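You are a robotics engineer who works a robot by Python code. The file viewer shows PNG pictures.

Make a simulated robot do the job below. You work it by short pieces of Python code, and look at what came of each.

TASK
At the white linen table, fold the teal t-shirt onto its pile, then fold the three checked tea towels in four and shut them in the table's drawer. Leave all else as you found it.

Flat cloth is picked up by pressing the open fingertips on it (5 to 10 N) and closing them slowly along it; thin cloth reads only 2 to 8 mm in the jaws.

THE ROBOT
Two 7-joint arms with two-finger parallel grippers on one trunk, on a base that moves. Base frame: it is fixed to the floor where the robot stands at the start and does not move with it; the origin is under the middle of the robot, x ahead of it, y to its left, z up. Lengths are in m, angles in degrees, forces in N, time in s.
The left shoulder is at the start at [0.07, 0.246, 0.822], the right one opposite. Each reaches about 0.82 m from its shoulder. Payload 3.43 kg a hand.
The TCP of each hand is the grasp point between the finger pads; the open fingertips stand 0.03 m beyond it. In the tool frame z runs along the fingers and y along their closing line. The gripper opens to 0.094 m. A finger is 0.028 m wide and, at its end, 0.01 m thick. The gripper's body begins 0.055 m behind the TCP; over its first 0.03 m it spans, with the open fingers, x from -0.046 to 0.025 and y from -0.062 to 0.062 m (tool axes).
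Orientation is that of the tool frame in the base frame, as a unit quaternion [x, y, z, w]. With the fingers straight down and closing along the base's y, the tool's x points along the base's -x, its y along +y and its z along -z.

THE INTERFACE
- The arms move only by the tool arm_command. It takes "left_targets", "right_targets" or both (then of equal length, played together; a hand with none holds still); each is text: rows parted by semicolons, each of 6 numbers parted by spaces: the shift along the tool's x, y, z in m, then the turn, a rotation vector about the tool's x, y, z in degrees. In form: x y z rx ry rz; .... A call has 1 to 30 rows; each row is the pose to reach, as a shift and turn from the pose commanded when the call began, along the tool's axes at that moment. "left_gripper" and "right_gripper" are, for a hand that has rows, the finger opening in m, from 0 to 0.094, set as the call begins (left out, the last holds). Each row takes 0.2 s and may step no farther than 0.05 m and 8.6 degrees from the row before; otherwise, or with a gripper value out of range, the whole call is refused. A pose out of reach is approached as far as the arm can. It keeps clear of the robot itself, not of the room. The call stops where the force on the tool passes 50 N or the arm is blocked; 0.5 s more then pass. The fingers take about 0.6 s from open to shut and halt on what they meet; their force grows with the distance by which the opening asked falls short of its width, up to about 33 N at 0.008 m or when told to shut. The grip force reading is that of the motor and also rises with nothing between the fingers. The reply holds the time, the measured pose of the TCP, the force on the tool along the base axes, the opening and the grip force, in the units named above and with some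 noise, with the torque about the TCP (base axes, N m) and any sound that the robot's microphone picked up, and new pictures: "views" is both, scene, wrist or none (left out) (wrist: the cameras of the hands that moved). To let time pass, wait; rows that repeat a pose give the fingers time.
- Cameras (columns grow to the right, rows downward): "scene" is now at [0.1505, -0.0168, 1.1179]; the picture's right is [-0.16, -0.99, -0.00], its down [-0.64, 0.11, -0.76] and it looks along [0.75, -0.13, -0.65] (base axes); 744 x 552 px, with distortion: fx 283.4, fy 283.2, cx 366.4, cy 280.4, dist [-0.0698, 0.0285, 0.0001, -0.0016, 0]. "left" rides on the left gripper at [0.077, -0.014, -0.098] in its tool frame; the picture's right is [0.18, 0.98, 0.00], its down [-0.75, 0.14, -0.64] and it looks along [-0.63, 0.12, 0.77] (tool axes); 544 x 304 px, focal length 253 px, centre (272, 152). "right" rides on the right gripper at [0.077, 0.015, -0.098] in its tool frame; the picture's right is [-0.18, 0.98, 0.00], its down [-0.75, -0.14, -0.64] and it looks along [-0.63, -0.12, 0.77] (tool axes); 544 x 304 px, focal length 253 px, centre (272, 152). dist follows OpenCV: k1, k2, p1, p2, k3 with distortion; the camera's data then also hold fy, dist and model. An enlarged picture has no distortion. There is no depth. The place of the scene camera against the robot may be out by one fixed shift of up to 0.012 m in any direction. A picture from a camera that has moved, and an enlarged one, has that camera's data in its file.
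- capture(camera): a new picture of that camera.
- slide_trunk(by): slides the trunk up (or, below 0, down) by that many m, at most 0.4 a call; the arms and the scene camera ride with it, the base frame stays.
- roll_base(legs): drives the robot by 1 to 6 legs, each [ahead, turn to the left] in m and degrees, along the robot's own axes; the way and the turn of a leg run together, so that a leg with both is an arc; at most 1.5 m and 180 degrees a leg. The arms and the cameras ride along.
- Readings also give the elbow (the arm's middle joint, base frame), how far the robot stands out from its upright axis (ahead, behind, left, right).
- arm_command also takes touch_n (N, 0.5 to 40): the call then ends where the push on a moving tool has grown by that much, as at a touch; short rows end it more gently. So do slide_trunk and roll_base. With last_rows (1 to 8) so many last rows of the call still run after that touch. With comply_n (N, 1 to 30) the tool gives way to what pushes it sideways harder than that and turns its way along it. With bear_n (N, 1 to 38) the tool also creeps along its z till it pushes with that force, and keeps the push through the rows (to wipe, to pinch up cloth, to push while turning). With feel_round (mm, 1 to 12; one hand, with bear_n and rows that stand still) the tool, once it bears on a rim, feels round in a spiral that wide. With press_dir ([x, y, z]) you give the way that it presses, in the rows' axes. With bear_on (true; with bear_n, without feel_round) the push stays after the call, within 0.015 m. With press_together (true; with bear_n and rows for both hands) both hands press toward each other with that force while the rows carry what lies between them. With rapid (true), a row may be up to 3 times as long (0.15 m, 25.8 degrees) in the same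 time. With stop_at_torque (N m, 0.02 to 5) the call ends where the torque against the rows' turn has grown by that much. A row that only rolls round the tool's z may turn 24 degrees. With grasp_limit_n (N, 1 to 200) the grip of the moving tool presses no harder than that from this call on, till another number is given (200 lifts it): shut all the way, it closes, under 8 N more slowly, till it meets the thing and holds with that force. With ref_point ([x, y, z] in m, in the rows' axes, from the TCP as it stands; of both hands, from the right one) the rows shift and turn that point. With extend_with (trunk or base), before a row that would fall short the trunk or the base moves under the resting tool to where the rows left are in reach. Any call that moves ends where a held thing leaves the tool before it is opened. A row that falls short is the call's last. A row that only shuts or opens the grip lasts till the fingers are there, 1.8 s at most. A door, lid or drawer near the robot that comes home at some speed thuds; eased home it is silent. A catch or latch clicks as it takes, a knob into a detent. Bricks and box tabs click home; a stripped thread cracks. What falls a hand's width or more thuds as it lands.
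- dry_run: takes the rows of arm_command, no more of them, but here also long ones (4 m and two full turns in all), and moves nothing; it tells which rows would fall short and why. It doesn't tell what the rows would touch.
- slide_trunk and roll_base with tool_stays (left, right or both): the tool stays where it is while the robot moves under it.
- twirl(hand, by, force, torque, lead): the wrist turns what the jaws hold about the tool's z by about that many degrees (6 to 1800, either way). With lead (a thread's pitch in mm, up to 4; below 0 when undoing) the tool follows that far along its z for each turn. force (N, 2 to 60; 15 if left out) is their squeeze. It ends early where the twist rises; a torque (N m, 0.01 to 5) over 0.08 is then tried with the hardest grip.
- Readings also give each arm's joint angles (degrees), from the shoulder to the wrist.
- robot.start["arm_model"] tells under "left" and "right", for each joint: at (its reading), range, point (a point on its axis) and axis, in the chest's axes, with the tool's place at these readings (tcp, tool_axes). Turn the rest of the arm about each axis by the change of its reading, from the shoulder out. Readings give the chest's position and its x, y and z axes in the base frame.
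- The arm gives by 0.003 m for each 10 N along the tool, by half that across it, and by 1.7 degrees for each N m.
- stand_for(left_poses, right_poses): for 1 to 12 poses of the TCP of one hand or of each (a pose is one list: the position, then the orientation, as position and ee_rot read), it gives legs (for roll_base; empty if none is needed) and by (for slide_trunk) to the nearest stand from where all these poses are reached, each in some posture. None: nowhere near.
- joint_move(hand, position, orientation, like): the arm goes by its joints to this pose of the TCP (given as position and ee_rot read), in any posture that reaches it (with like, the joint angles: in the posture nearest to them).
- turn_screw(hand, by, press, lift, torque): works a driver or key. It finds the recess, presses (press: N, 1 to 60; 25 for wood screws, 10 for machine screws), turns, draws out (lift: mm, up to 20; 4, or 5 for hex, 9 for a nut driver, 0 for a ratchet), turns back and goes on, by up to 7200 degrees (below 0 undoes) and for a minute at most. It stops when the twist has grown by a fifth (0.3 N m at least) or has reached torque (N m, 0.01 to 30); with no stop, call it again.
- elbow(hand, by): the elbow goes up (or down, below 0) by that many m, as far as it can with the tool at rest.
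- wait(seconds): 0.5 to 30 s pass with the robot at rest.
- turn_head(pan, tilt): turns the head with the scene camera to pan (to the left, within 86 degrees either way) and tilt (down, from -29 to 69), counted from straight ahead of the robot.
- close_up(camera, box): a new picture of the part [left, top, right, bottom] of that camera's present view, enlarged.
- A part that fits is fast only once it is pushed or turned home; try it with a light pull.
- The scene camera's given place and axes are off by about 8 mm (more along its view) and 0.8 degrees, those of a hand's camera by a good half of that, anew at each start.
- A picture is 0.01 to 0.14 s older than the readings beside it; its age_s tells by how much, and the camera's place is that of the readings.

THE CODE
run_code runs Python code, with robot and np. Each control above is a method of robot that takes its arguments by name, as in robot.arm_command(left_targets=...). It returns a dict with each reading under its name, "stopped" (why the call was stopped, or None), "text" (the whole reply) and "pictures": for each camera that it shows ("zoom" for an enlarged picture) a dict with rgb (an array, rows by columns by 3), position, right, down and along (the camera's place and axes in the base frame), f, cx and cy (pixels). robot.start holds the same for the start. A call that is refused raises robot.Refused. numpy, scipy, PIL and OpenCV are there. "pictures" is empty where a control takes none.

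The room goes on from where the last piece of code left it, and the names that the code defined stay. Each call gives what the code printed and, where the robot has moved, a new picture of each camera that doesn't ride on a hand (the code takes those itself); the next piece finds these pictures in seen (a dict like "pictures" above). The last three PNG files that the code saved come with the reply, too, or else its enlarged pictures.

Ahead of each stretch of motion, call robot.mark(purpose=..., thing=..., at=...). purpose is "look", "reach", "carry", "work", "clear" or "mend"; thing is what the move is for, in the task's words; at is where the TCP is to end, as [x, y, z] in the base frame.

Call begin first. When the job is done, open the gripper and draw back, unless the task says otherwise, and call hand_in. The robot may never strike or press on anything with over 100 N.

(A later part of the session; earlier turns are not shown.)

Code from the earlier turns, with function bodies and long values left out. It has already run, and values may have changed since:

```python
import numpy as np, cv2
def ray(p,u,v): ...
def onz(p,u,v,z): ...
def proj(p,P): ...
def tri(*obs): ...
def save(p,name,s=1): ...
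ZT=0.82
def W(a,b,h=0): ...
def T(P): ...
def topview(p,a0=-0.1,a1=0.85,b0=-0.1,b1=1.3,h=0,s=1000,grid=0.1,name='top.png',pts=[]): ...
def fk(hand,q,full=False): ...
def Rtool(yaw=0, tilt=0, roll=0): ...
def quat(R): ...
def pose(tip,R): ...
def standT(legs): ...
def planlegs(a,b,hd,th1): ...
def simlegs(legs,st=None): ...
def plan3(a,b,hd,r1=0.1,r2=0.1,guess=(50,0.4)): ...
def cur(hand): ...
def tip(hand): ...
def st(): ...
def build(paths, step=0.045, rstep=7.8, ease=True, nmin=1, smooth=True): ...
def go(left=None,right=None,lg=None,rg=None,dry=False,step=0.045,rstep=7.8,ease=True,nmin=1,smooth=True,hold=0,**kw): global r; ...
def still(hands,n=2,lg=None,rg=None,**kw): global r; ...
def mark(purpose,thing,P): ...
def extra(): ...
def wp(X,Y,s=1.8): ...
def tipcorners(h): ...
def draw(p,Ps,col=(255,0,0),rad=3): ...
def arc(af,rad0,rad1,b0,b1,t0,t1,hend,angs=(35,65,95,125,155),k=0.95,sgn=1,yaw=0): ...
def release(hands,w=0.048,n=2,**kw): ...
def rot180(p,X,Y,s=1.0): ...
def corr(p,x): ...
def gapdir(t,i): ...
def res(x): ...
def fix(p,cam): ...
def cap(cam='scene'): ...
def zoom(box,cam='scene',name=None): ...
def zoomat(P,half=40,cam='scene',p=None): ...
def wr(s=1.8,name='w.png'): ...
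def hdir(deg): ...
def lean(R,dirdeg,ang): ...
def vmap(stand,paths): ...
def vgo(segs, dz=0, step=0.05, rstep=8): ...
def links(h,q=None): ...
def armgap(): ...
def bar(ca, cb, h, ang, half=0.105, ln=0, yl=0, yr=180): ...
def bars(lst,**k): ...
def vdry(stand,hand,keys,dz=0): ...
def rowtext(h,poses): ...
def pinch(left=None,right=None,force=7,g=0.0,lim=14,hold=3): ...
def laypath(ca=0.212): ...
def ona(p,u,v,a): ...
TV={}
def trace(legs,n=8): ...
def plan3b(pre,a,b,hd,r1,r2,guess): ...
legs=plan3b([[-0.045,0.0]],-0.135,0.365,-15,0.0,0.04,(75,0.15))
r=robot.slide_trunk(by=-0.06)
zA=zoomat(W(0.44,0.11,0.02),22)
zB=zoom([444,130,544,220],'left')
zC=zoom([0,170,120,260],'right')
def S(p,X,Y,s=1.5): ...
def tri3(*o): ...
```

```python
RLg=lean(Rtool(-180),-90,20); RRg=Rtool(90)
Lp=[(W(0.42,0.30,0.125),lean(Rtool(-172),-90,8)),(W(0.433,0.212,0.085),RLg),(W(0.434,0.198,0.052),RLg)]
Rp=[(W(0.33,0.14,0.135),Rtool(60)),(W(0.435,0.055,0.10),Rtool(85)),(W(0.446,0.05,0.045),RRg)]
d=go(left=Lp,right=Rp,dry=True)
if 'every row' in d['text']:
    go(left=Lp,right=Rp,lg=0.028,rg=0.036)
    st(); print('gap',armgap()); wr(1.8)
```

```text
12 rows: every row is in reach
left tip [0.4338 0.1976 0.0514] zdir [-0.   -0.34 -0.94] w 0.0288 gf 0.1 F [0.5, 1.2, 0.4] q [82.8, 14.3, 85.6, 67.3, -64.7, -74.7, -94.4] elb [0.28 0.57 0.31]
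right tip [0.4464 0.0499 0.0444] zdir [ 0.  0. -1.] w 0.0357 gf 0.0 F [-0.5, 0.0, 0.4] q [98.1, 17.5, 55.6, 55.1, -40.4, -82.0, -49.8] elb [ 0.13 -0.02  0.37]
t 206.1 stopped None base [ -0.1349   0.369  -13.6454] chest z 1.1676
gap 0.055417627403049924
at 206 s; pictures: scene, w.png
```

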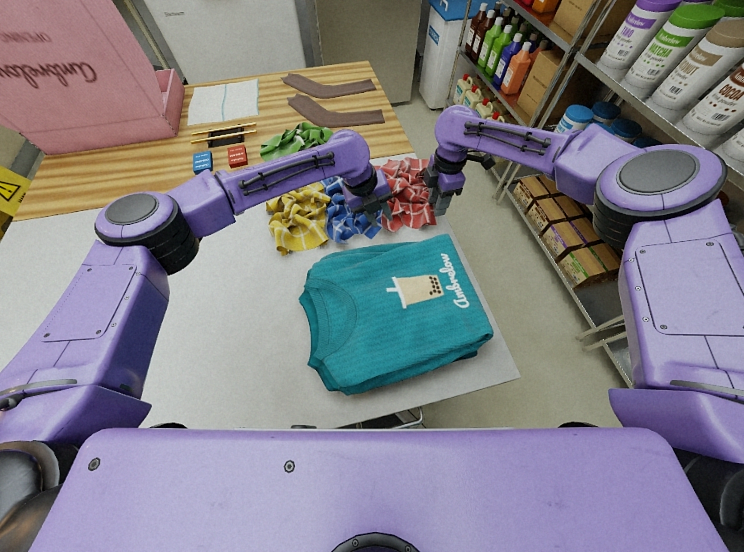

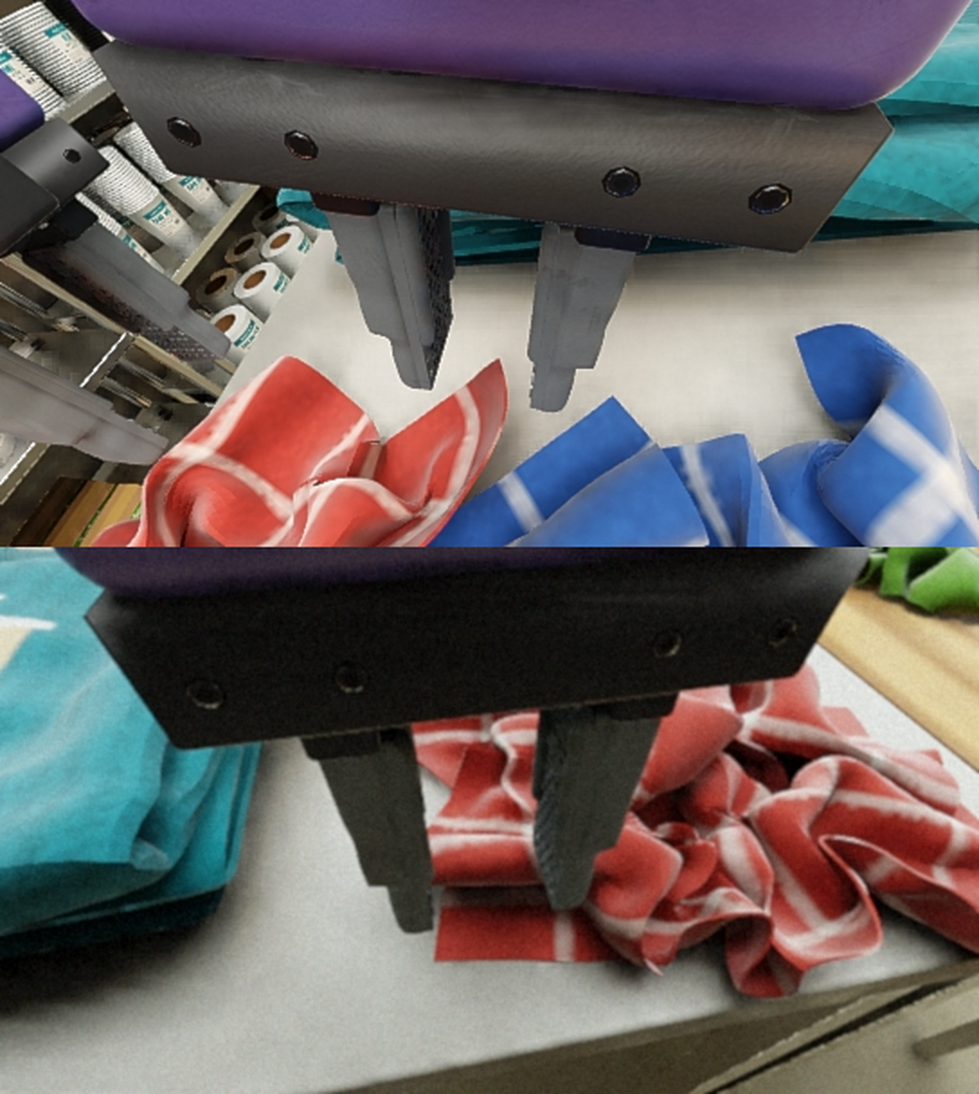

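```python
tri3(wp(499,359),S(zA,55,577)); print(T(onz(*wp(435,961),ZT+0.002)),T(onz(*wp(565,961),ZT+0.002)))
go(left=[(W(0.434,0.185,0.014),RLg)],right=[(W(0.446,0.05,0.008),RRg)],step=0.025)
go(right=[(W(0.446,0.05,0.003),RRg)],hold=3,bear_n=6)
st(); wr(1.8)
```

```text
[0.4212 0.1915 0.0319] [0.0003 0.0003]
[0.4241 0.0451 0.002 ] [0.4737 0.0357 0.002 ]
left tip [0.4332 0.1851 0.0147] zdir [ 0.   -0.34 -0.94] w 0.0288 gf 0.0 F [0.8, 0.9, 0.6] q [78.6, 10.4, 85.5, 61.3, -67.7, -71.8, -97.4] elb [0.27 0.55 0.29]
right tip [0.4462 0.0506 0.0013] zdir [ 0.01  0.   -1.  ] w 0.0357 gf 0.0 F [-0.8, -1.1, 8.4] q [93.2, 15.5, 54.3, 51.3, -42.2, -77.2, -52.7] elb [ 0.14 -0.01  0.35]
t 208.3 stopped None base [ -0.1349   0.369  -13.6454] chest z 1.1676
at 208 s; pictures: scene, w.png
```

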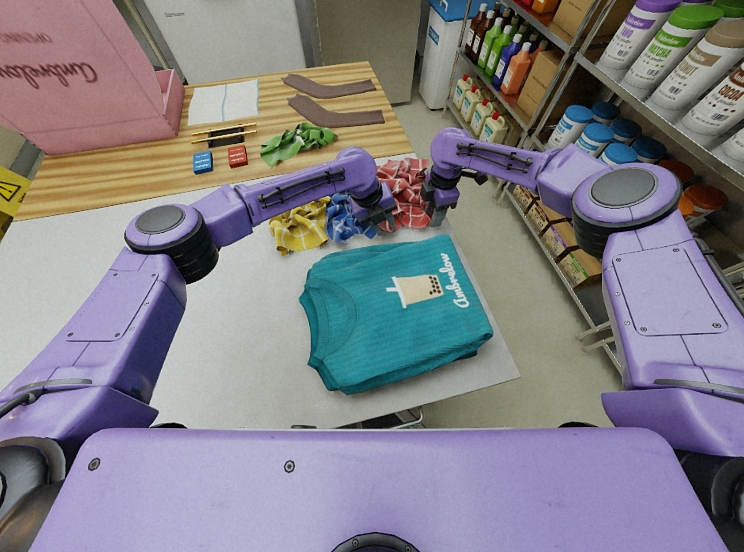

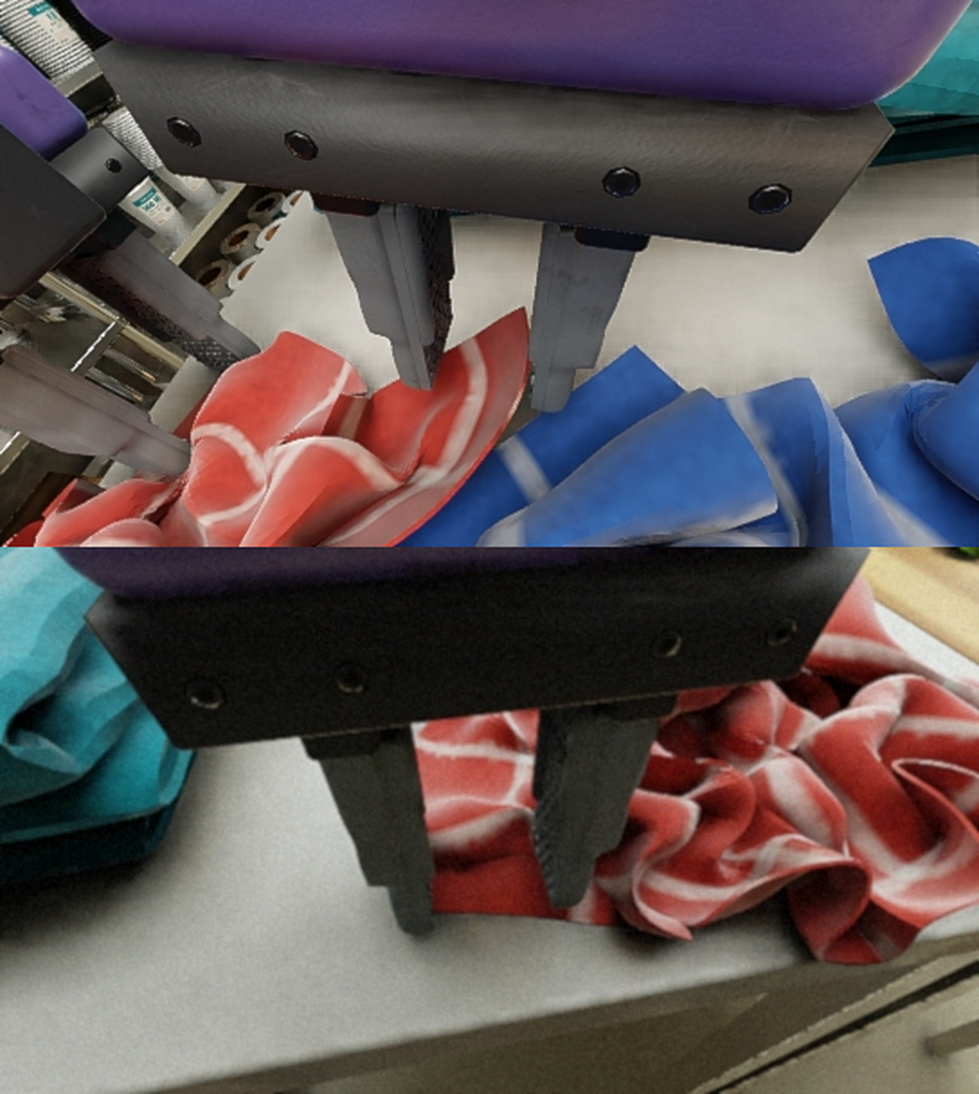

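```python
mark("carry","red checked tea towel",W(0.45,0.28,0.7))
still(['left','right'],n=2,lg=0,rg=0,grasp_limit_n=14)
st(); wr(1.8)
```

```text
left tip [0.4337 0.1855 0.0147] zdir [ 0.   -0.34 -0.94] w 0.0021 gf 13.6 F [0.2, 1.0, 0.6] q [78.8, 10.5, 85.4, 61.7, -67.8, -71.6, -97.3] elb [0.27 0.55 0.29]
right tip [0.4467 0.051  0.0015] zdir [ 0.  0. -1.] w 0.0023 gf 30.3 F [1.3, -0.2, 5.9] q [93.3, 15.3, 54.1, 51.1, -41.9, -77.5, -52.7] elb [ 0.14 -0.01  0.35]
t 210.5 stopped None base [ -0.1349   0.369  -13.6454] chest z 1.1675
at 211 s; pictures: scene, w.png
```

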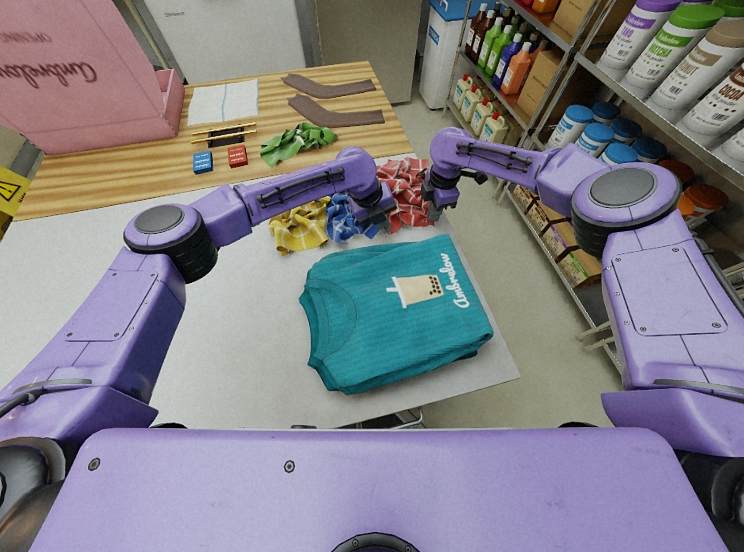

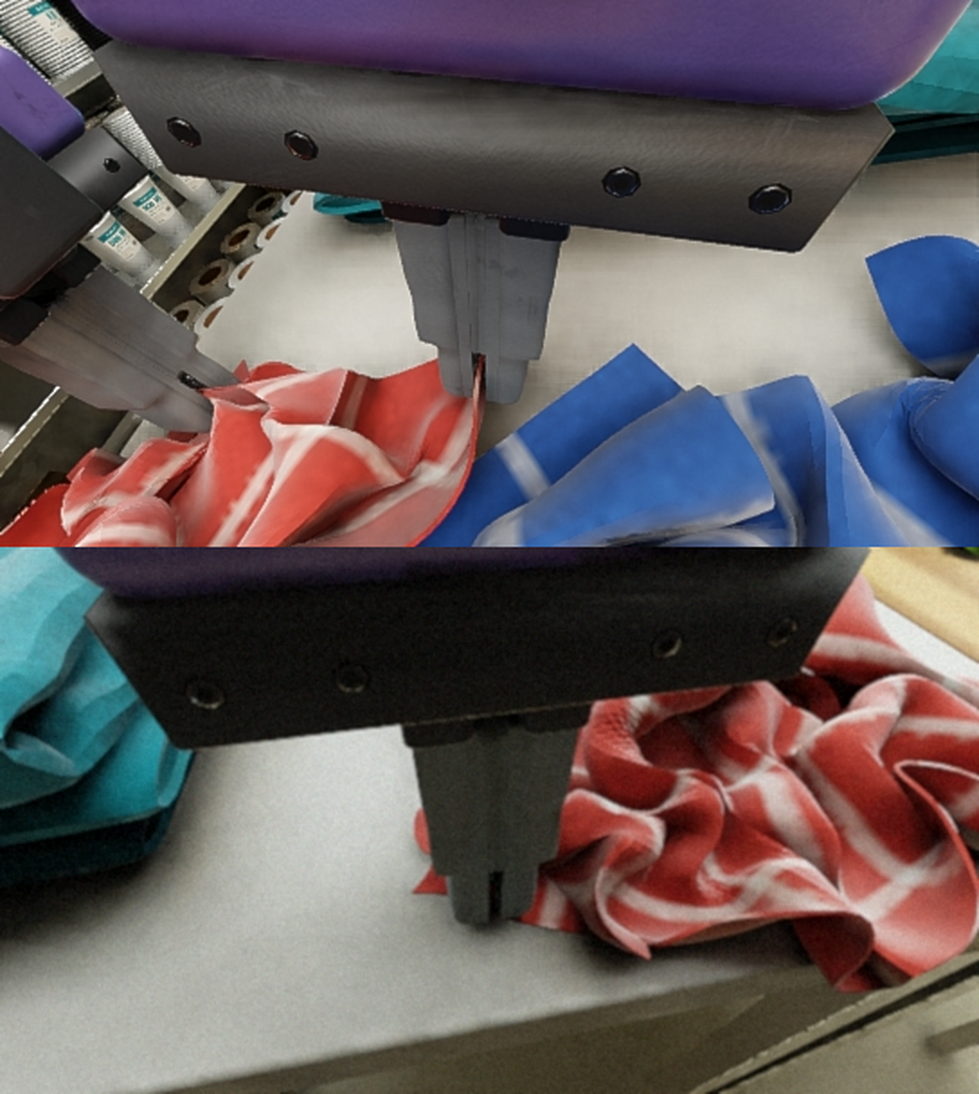

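```python
zA=zoomat(tip('right'),22); zB=zoomat(tip('right'),45,'right'); zC=zoomat(tip('right'),45,'left')
save(zA,'z1.png',1.3); save(zB['rgb'][::-1,::-1],'z2.png',2); save(zC['rgb'][::-1,::-1],'z3.png',2)
```

```text
at 211 s; pictures: z1.png, z2.png, z3.png
```

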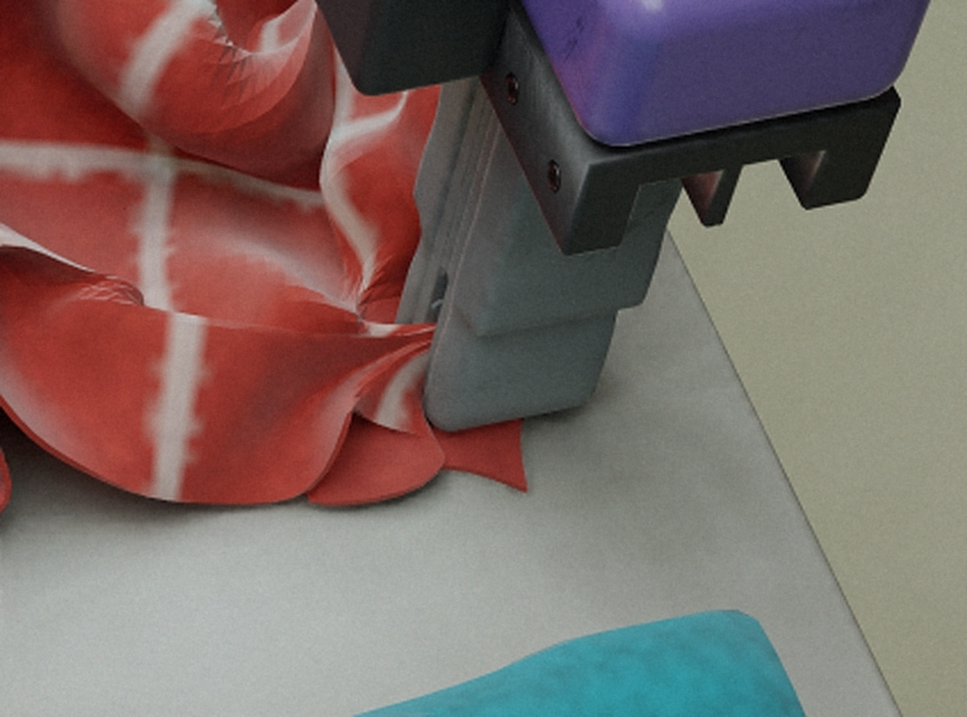

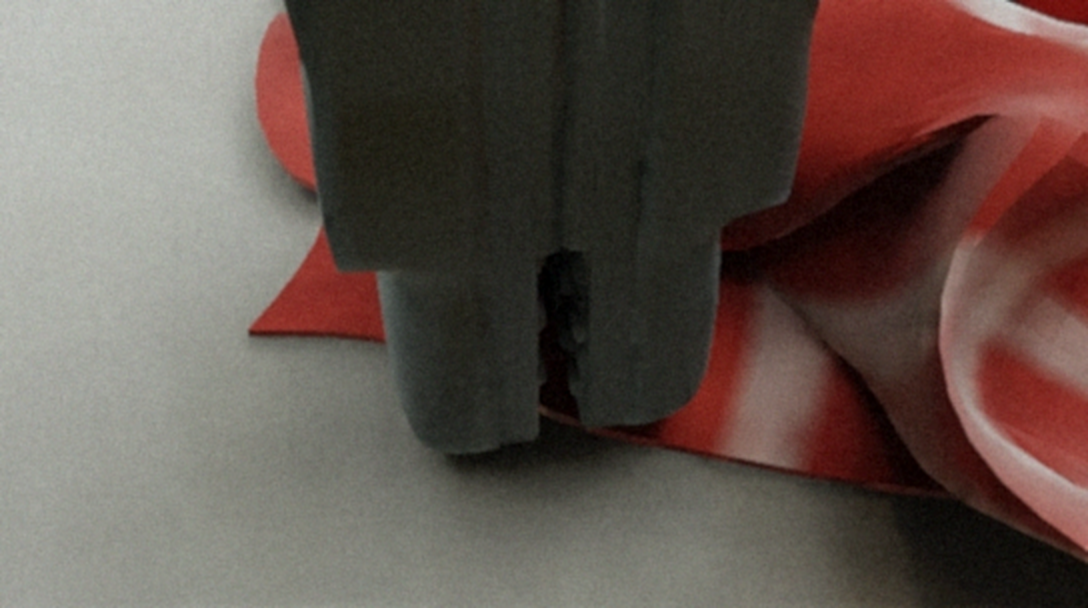

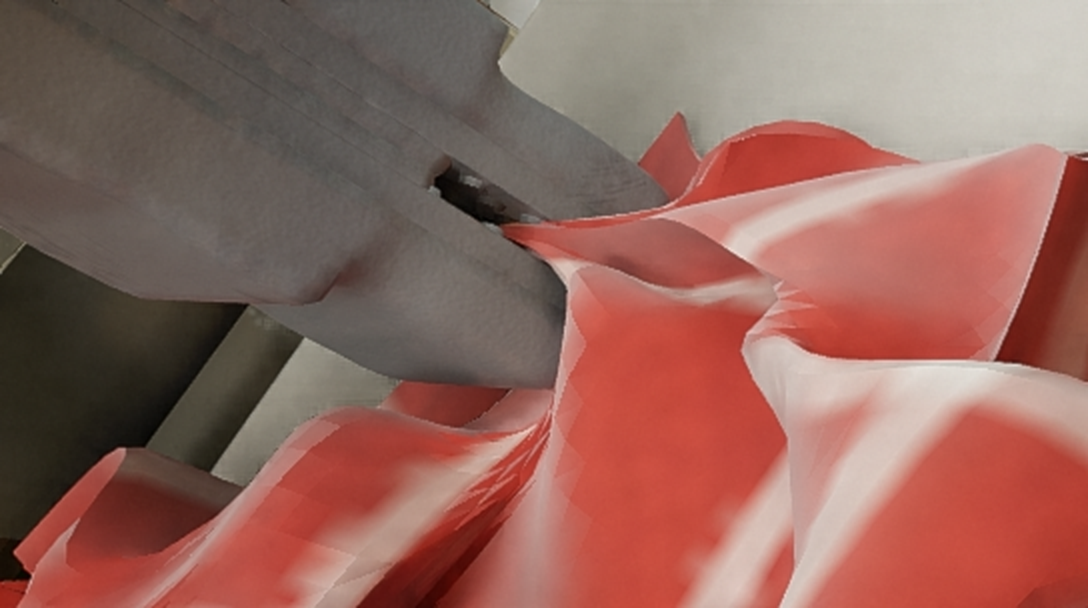

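```python
mark("mend","red checked tea towel",W(0.44,0.06,0.06))
RL2=lean(Rtool(-150),-90,22)
Lp=[(W(0.434,0.20,0.045),lean(Rtool(-170),-90,20)),(W(0.434,0.235,0.075),RL2)]
Rp=[(W(0.447,0.068,0.02),RRg),(W(0.45,0.105,0.018),RRg)]
d=go(left=Lp,right=Rp,dry=True)
if 'every row' in d['text']:
    go(left=Lp,right=Rp,step=0.025)
    release(['right'],0.036,n=1)
    go(right=[(W(0.45,0.10,0.05),RRg),(W(0.445,0.06,0.06),RRg)])
    st(); print('gap',armgap()); wr(1.8); zA=zoomat(W(0.44,0.08,0.01),25); save(zA,'z1.png',1.3); topview(zA,a0=0.38,a1=0.56,b0=0.0,b1=0.22,s=4000,h=0.002,grid=0.02)
```

```text
5 rows: every row is in reach
left tip [0.4345 0.2352 0.0741] zdir [-0.   -0.38 -0.93] w 0.0021 gf 13.8 F [0.3, 0.6, 0.3] q [86.4, 23.6, 83.8, 77.0, -61.6, -72.6, -65.9] elb [0.28 0.61 0.33]
right tip [0.4451 0.06   0.0597] zdir [-0.  0. -1.] w 0.0357 gf 0.1 F [-0.3, 0.2, -0.8] q [100.6, 17.1, 54.6, 56.9, -38.3, -83.0, -48.2] elb [ 0.13 -0.01  0.38]
t 214.0 stopped None base [ -0.1349   0.369  -13.6454] chest z 1.1667
gap 0.08725072814031823
at 214 s; pictures: scene, w.png, z1.png, top.png
```

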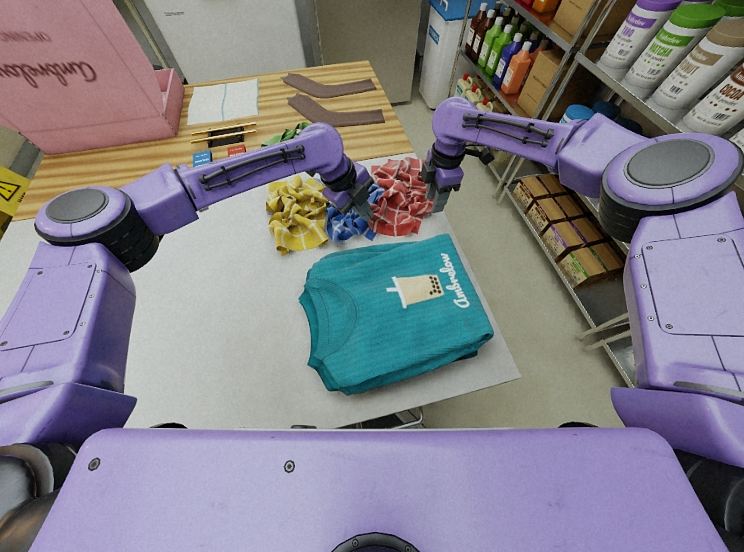

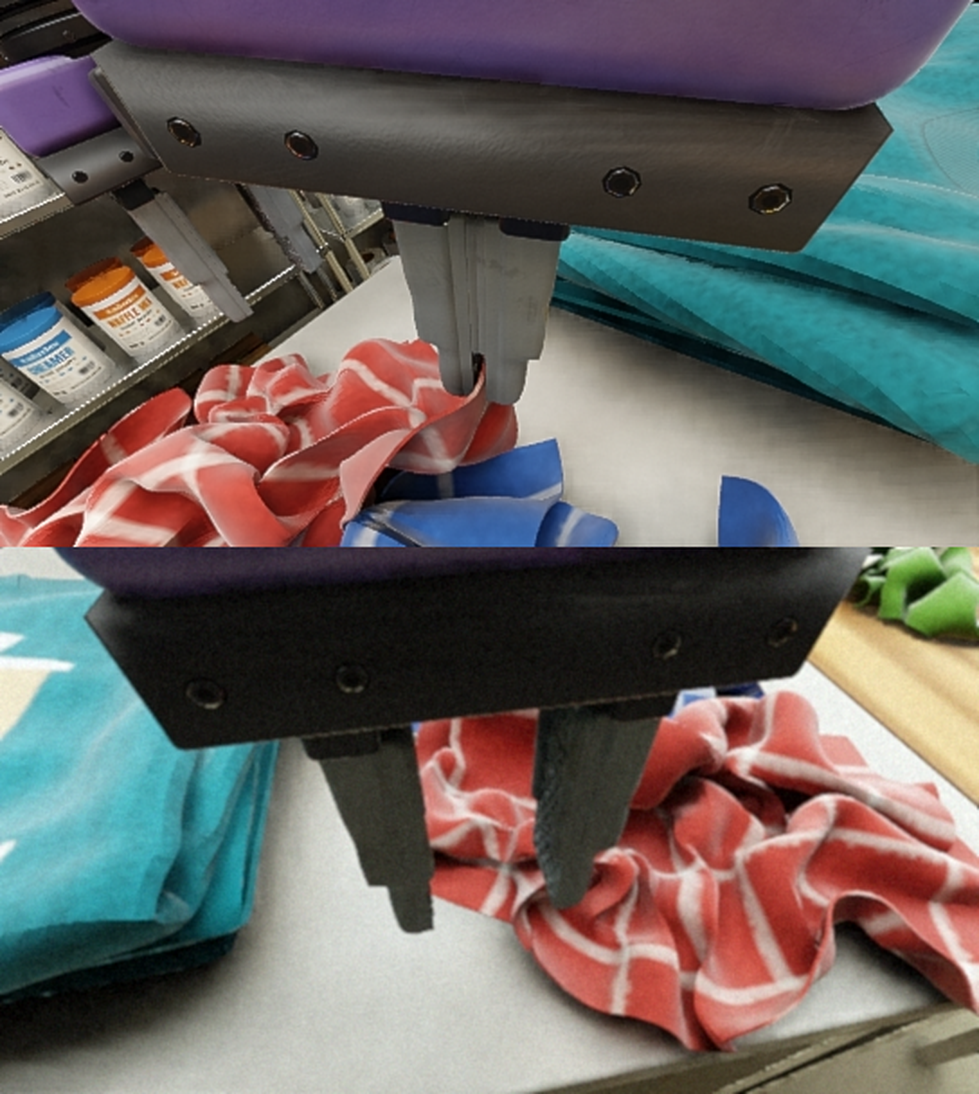

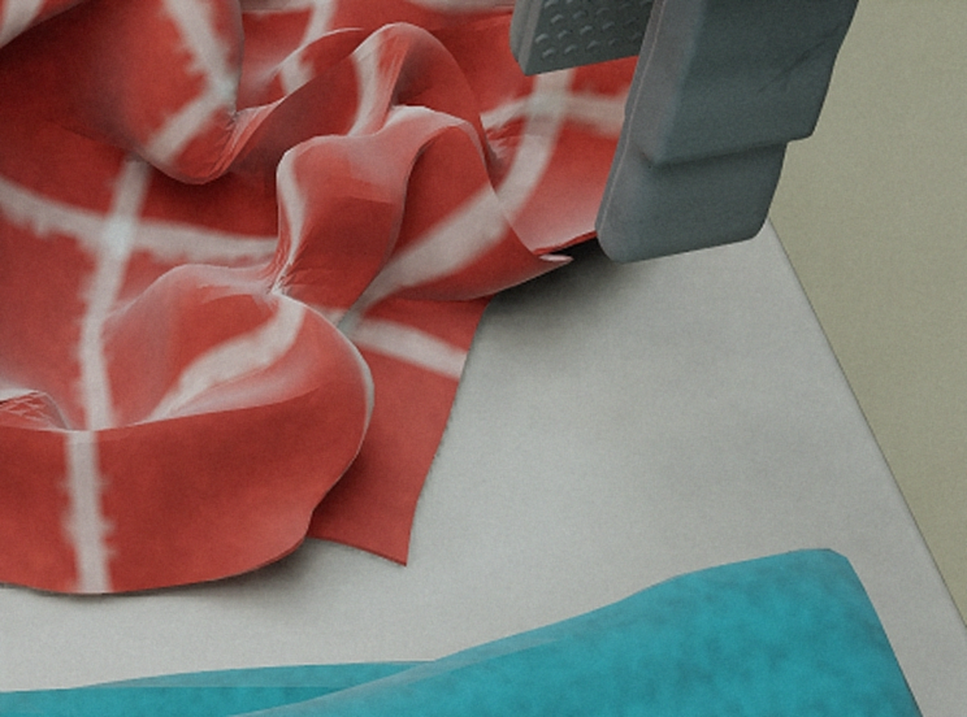

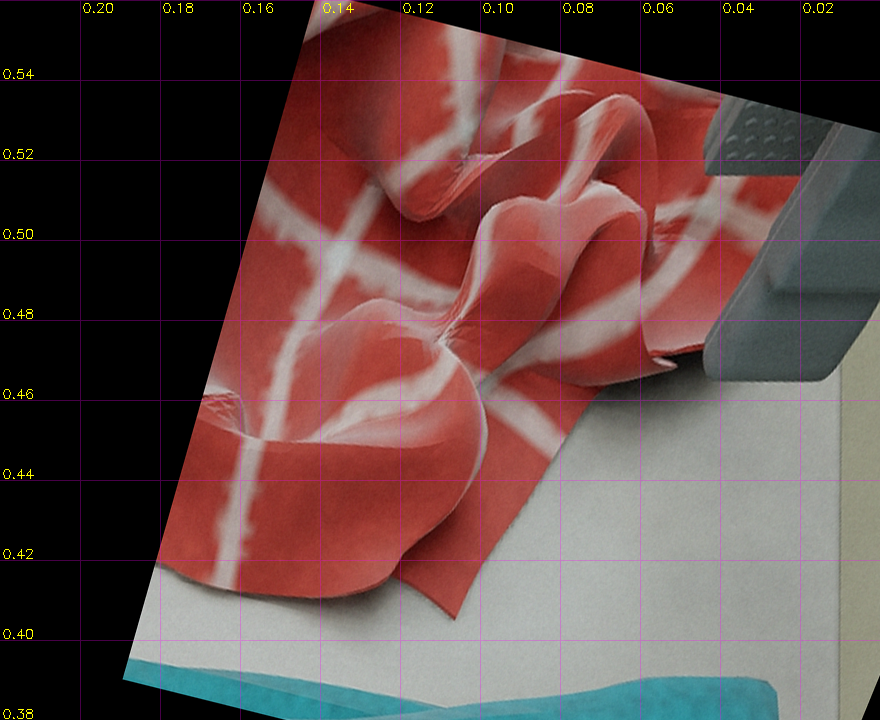

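```python
c0=T(onz(*S(zA,406,565,1.3),ZT+0.002)); c1=T(onz(*S(zA,462,377,1.3),ZT+0.002)); print(c0,c1,T(onz(*wp(510,915),ZT+0.002)))
e=(c1-c0)[:2]; e/=np.linalg.norm(e); nrm=np.array([-e[1],e[0]]); print(e,nrm)
yawR=np.degrees(np.arctan2(e[1],e[0]))+90; RRg=Rtool(yawR); print(yawR)
ctr=c0[:2]+e*0.032+nrm*0.004
Rp=[(W(*(ctr-nrm*0.016),0.02),RRg),(W(*(ctr-nrm*0.012),0.008),RRg),(W(*ctr,0.005),RRg)]
d=go(right=Rp,dry=True)
if 'every row' in d['text']:
    go(right=Rp,step=0.02,rg=0.034)
    still(['right'],n=4,bear_n=7)
    st(); print('gap',armgap()); wr(1.8); zA=zoomat(W(0.44,0.1,0.01),25); save(zA,'z1.png',1.3)
```

```text
[0.4052 0.1063 0.002 ] [0.4454 0.0815 0.002 ] [0.4579 0.0771 0.002 ]
[ 0.8509 -0.5253] [0.5253 0.8509]
58.31305741800981
6 rows: every row is in reach
left tip [0.4334 0.2353 0.0748] zdir [-0.   -0.38 -0.93] w 0.0021 gf 13.5 F [0.3, 1.1, 0.2] q [86.4, 23.6, 83.8, 77.0, -61.6, -72.5, -65.9] elb [0.28 0.61 0.33]
right tip [0.4347 0.0927 0.0002] zdir [ 0.  0. -1.] w 0.0325 gf 0.0 F [-1.4, -0.8, 8.4] q [97.8, 12.0, 47.4, 58.0, -38.6, -71.9, -17.1] elb [0.14 0.01 0.37]
t 217.4 stopped None base [ -0.1349   0.369  -13.6454] chest z 1.1671
gap 0.057619954896473285
at 217 s; pictures: scene, w.png, z1.png
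```

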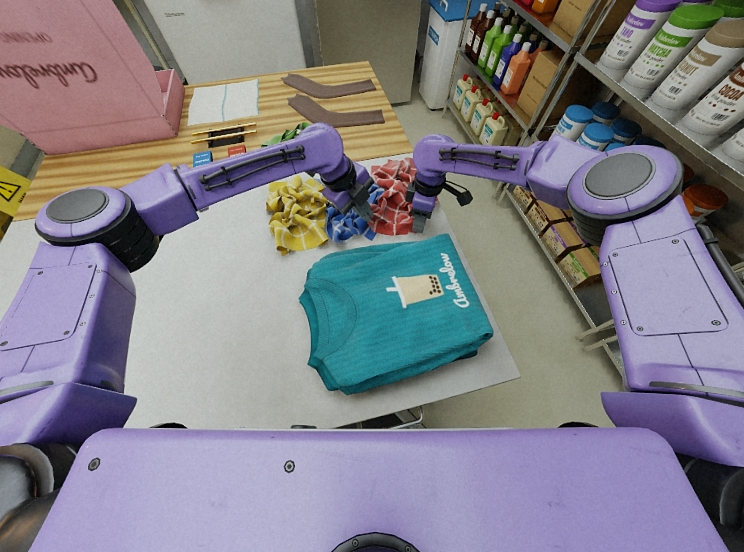

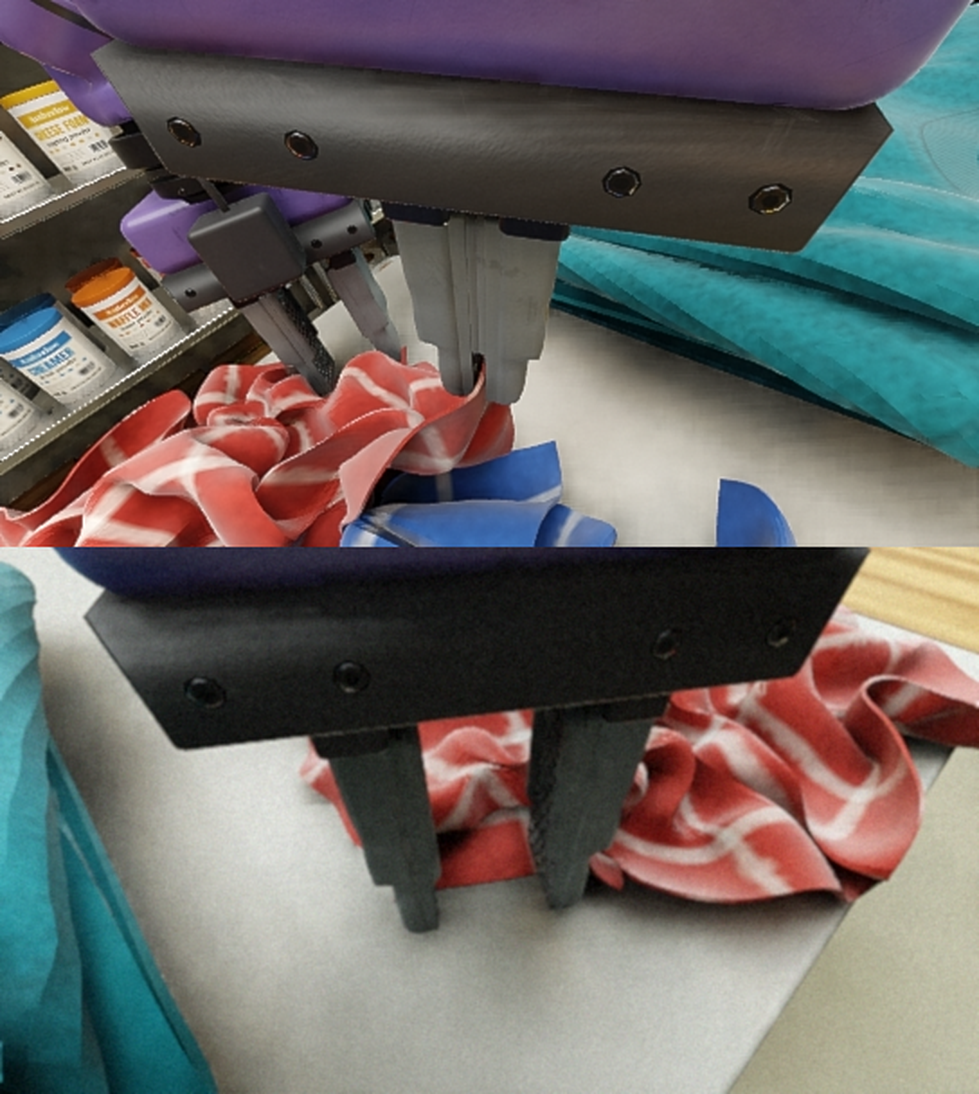

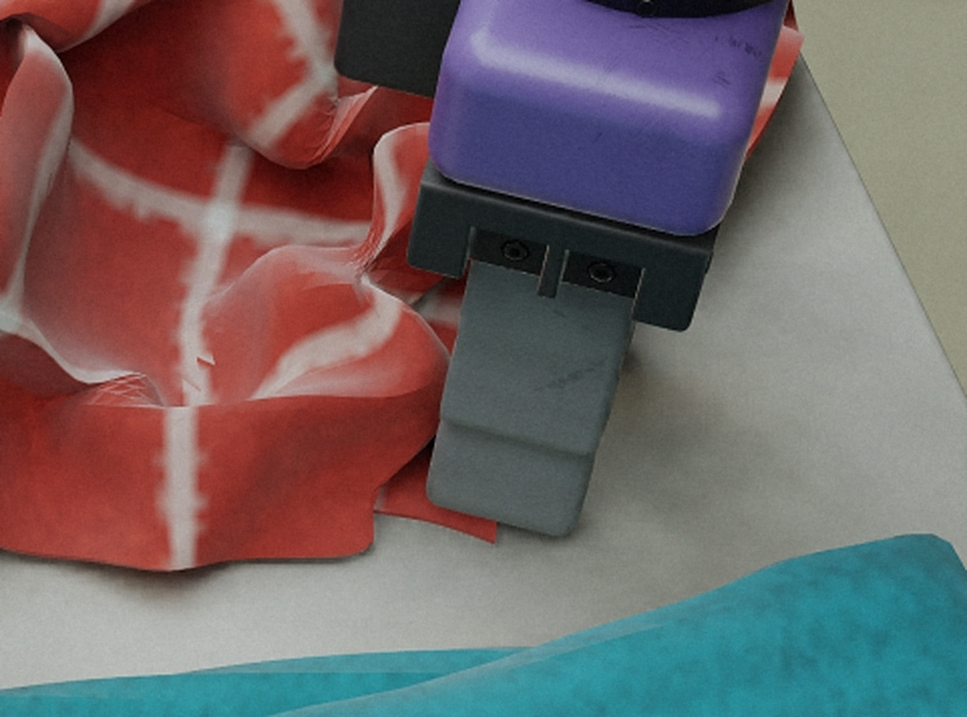

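```python
RLh=lean(Rtool(-90),-90,30)
Lp=[(W(0.425,0.26,0.16),lean(Rtool(-120),-90,27)),(W(0.41,0.30,0.24),RLh)]
d=go(left=Lp,dry=True)
if 'every row' in d['text']:
    go(left=Lp,step=0.03)
    st(); print('gap',armgap()); wr(1.6); zA=zoomat(W(0.44,0.19,0.1),70); save(zA,'z1.png',1.5)
```

```text
9 rows: every row is in reach
left tip [0.4106 0.2995 0.2398] zdir [ 0.01 -0.5  -0.87] w 0.0021 gf 13.5 F [0.5, 0.7, 0.7] q [107.0, 41.8, 81.8, 95.6, -43.5, -76.2, -4.3] elb [0.25 0.7  0.41]
right tip [ 0.4354  0.0938 -0.0012] zdir [-0.  0. -1.] w 0.0328 gf 0.1 F [1.1, 1.3, 6.6] q [97.6, 11.7, 47.5, 57.6, -38.4, -72.2, -17.2] elb [0.15 0.01 0.37]
t 220.6 stopped None base [ -0.1349   0.369  -13.6454] chest z 1.1669
gap 0.15688296951727038
at 221 s; pictures: scene, w.png, z1.png
```

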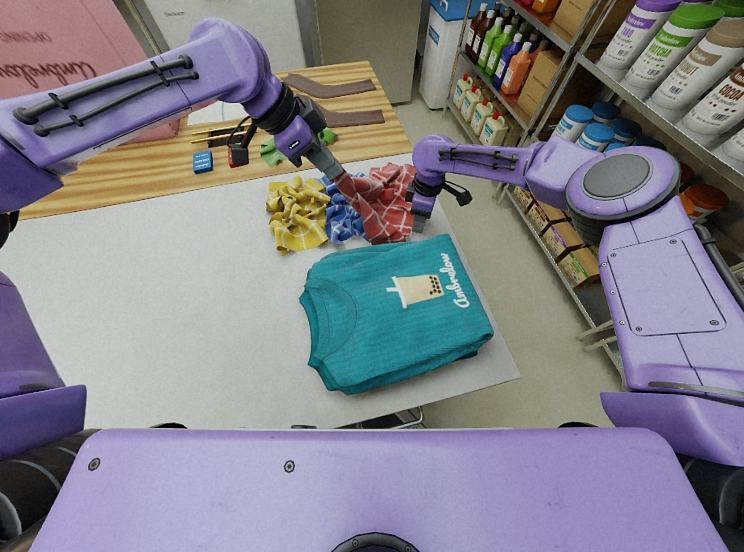

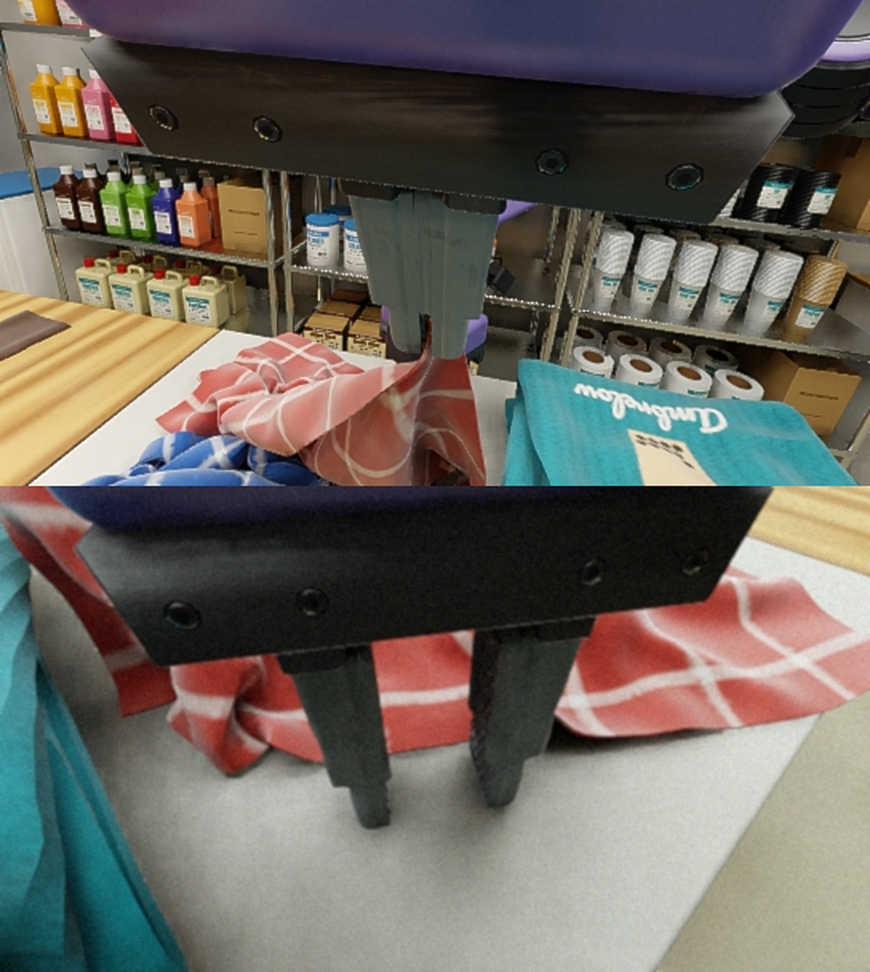

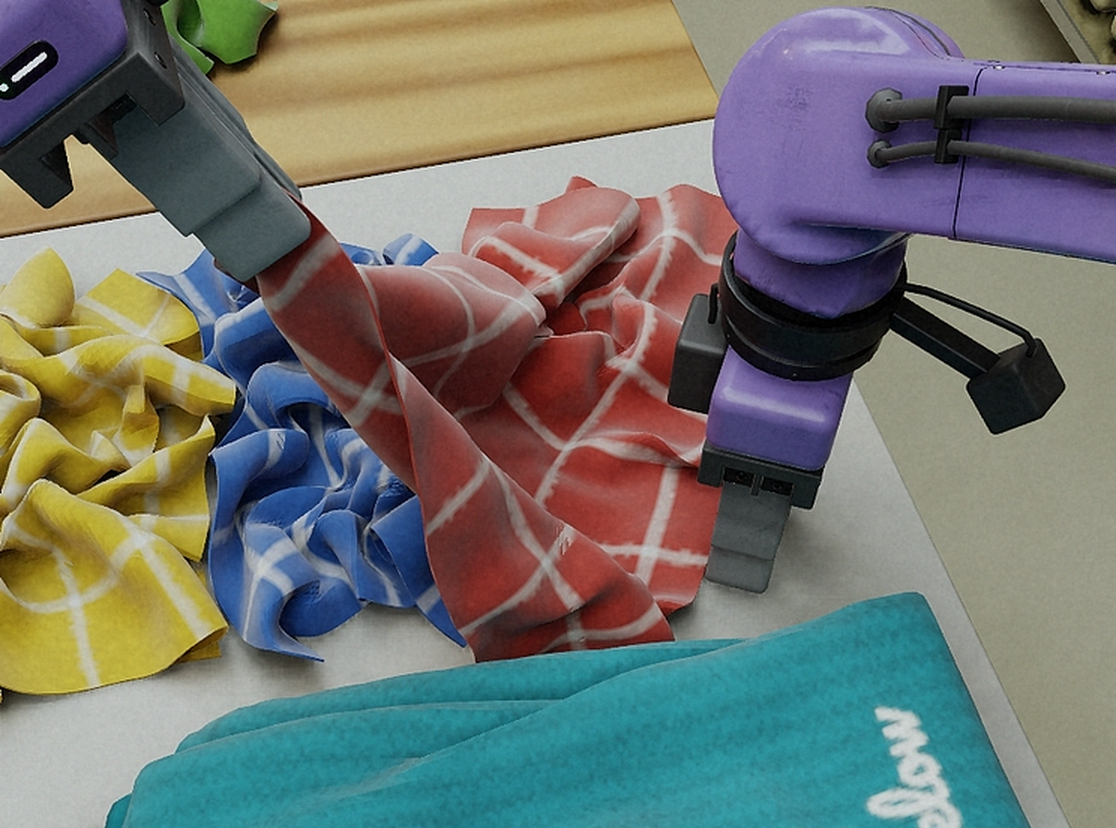

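```python
mark("mend","red checked tea towel",W(0.45,0.24,0.52))
RLh=lean(lean(Rtool(-90),-90,25),0,20)
Lp=[(W(0.43,0.27,0.33),lean(lean(Rtool(-90),-90,28),0,10)),(W(0.45,0.235,0.42),RLh)]
Rp=[(W(0.432,0.085,0.06),RRg),(W(0.38,0.02,0.15),Rtool(70,15))]
d=go(left=Lp,right=Rp,dry=True)
if 'every row' in d['text']:
    go(left=Lp,right=Rp,step=0.04)
    r=robot.slide_trunk(by=0.085)
    st(); print('gap',armgap()); wr(1.6); zA=zoomat(W(0.44,0.2,0.25),110); save(zA,'z1.png',1.5)
```

```text
7 rows: every row is in reach
left tip [0.4525 0.2336 0.5036] zdir [ 0.31 -0.42 -0.85] w 0.0021 gf 13.7 F [1.0, 1.0, 0.1] q [123.2, 21.1, 85.5, 72.3, -43.1, -90.1, -0.1] elb [0.24 0.61 0.59]
right tip [0.3797 0.0191 0.2304] zdir [ 0.09  0.24 -0.97] w 0.0325 gf 0.0 F [0.3, -1.2, -0.4] q [115.7, 42.6, 54.3, 83.4, -33.9, -78.6, -33.5] elb [ 0.04 -0.11  0.52]
t 224.6 stopped None base [ -0.1349   0.369  -13.6454] chest z 1.2526
gap 0.23037553150227602
at 226 s; pictures: scene, w.png, z1.png
```

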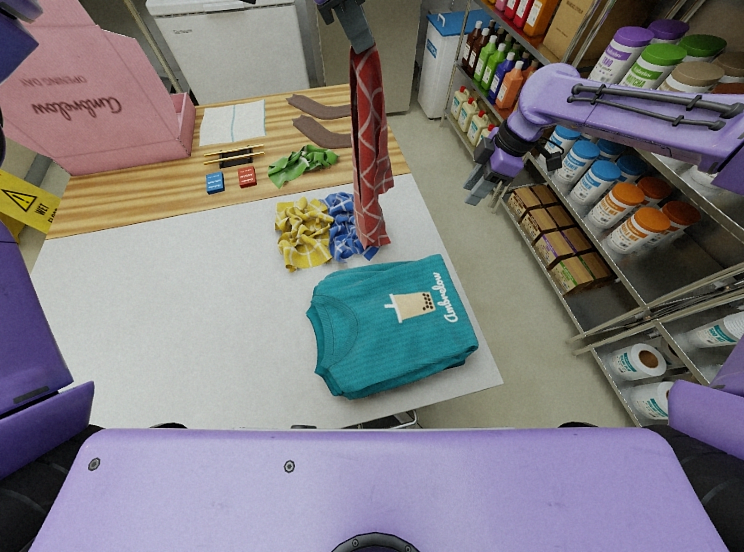

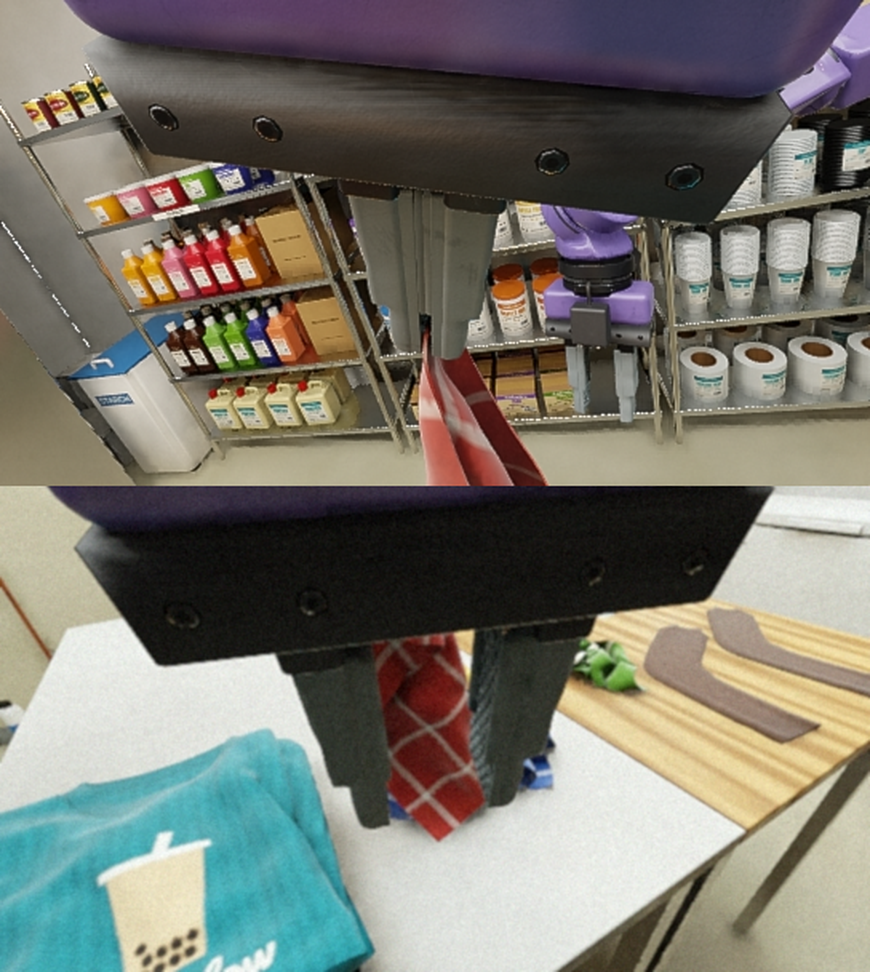

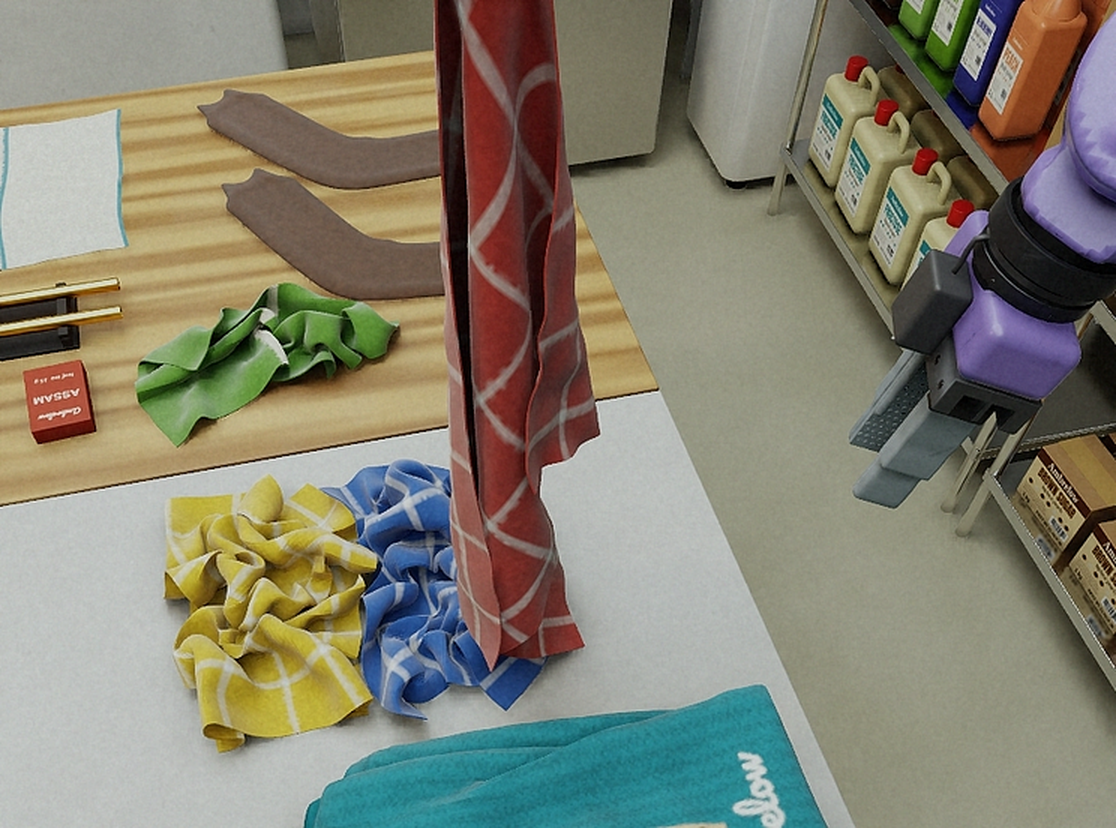

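```python
zA=zoom([340,140,420,255]); zB=zoom([335,30,415,150])
save(zA,'z1.png',1.5); save(zB,'z2.png',1.5)
pA=cap(); print(zA['rgb'].shape)
for aa in (0.42,0.45,0.48,0.51): print(ona(pA,394,186,aa),ona(pA,366,250,aa),ona(pA,390,243,aa))
print(T(onz(*wp(441,840,1.6),ZT+0.01)), T(tri(wp(441,840,1.6),(pA,390,243))[0]))
```

```text
(552, 744, 3)
[0.42   0.1804 0.2579] [0.42   0.2431 0.0425] [0.42   0.1757 0.0525]
[0.45   0.1692 0.2281] [ 0.45    0.2363 -0.0024] [0.45   0.1641 0.0083]
[0.48   0.158  0.1982] [ 0.48    0.2295 -0.0474] [ 0.48    0.1526 -0.036 ]
[0.51   0.1468 0.1684] [ 0.51    0.2227 -0.0924] [ 0.51    0.1411 -0.0803]
[0.4542 0.1552 0.01  ] [ 0.4571  0.162  -0.0004]
at 228 s; pictures: z1.png, z2.png
```

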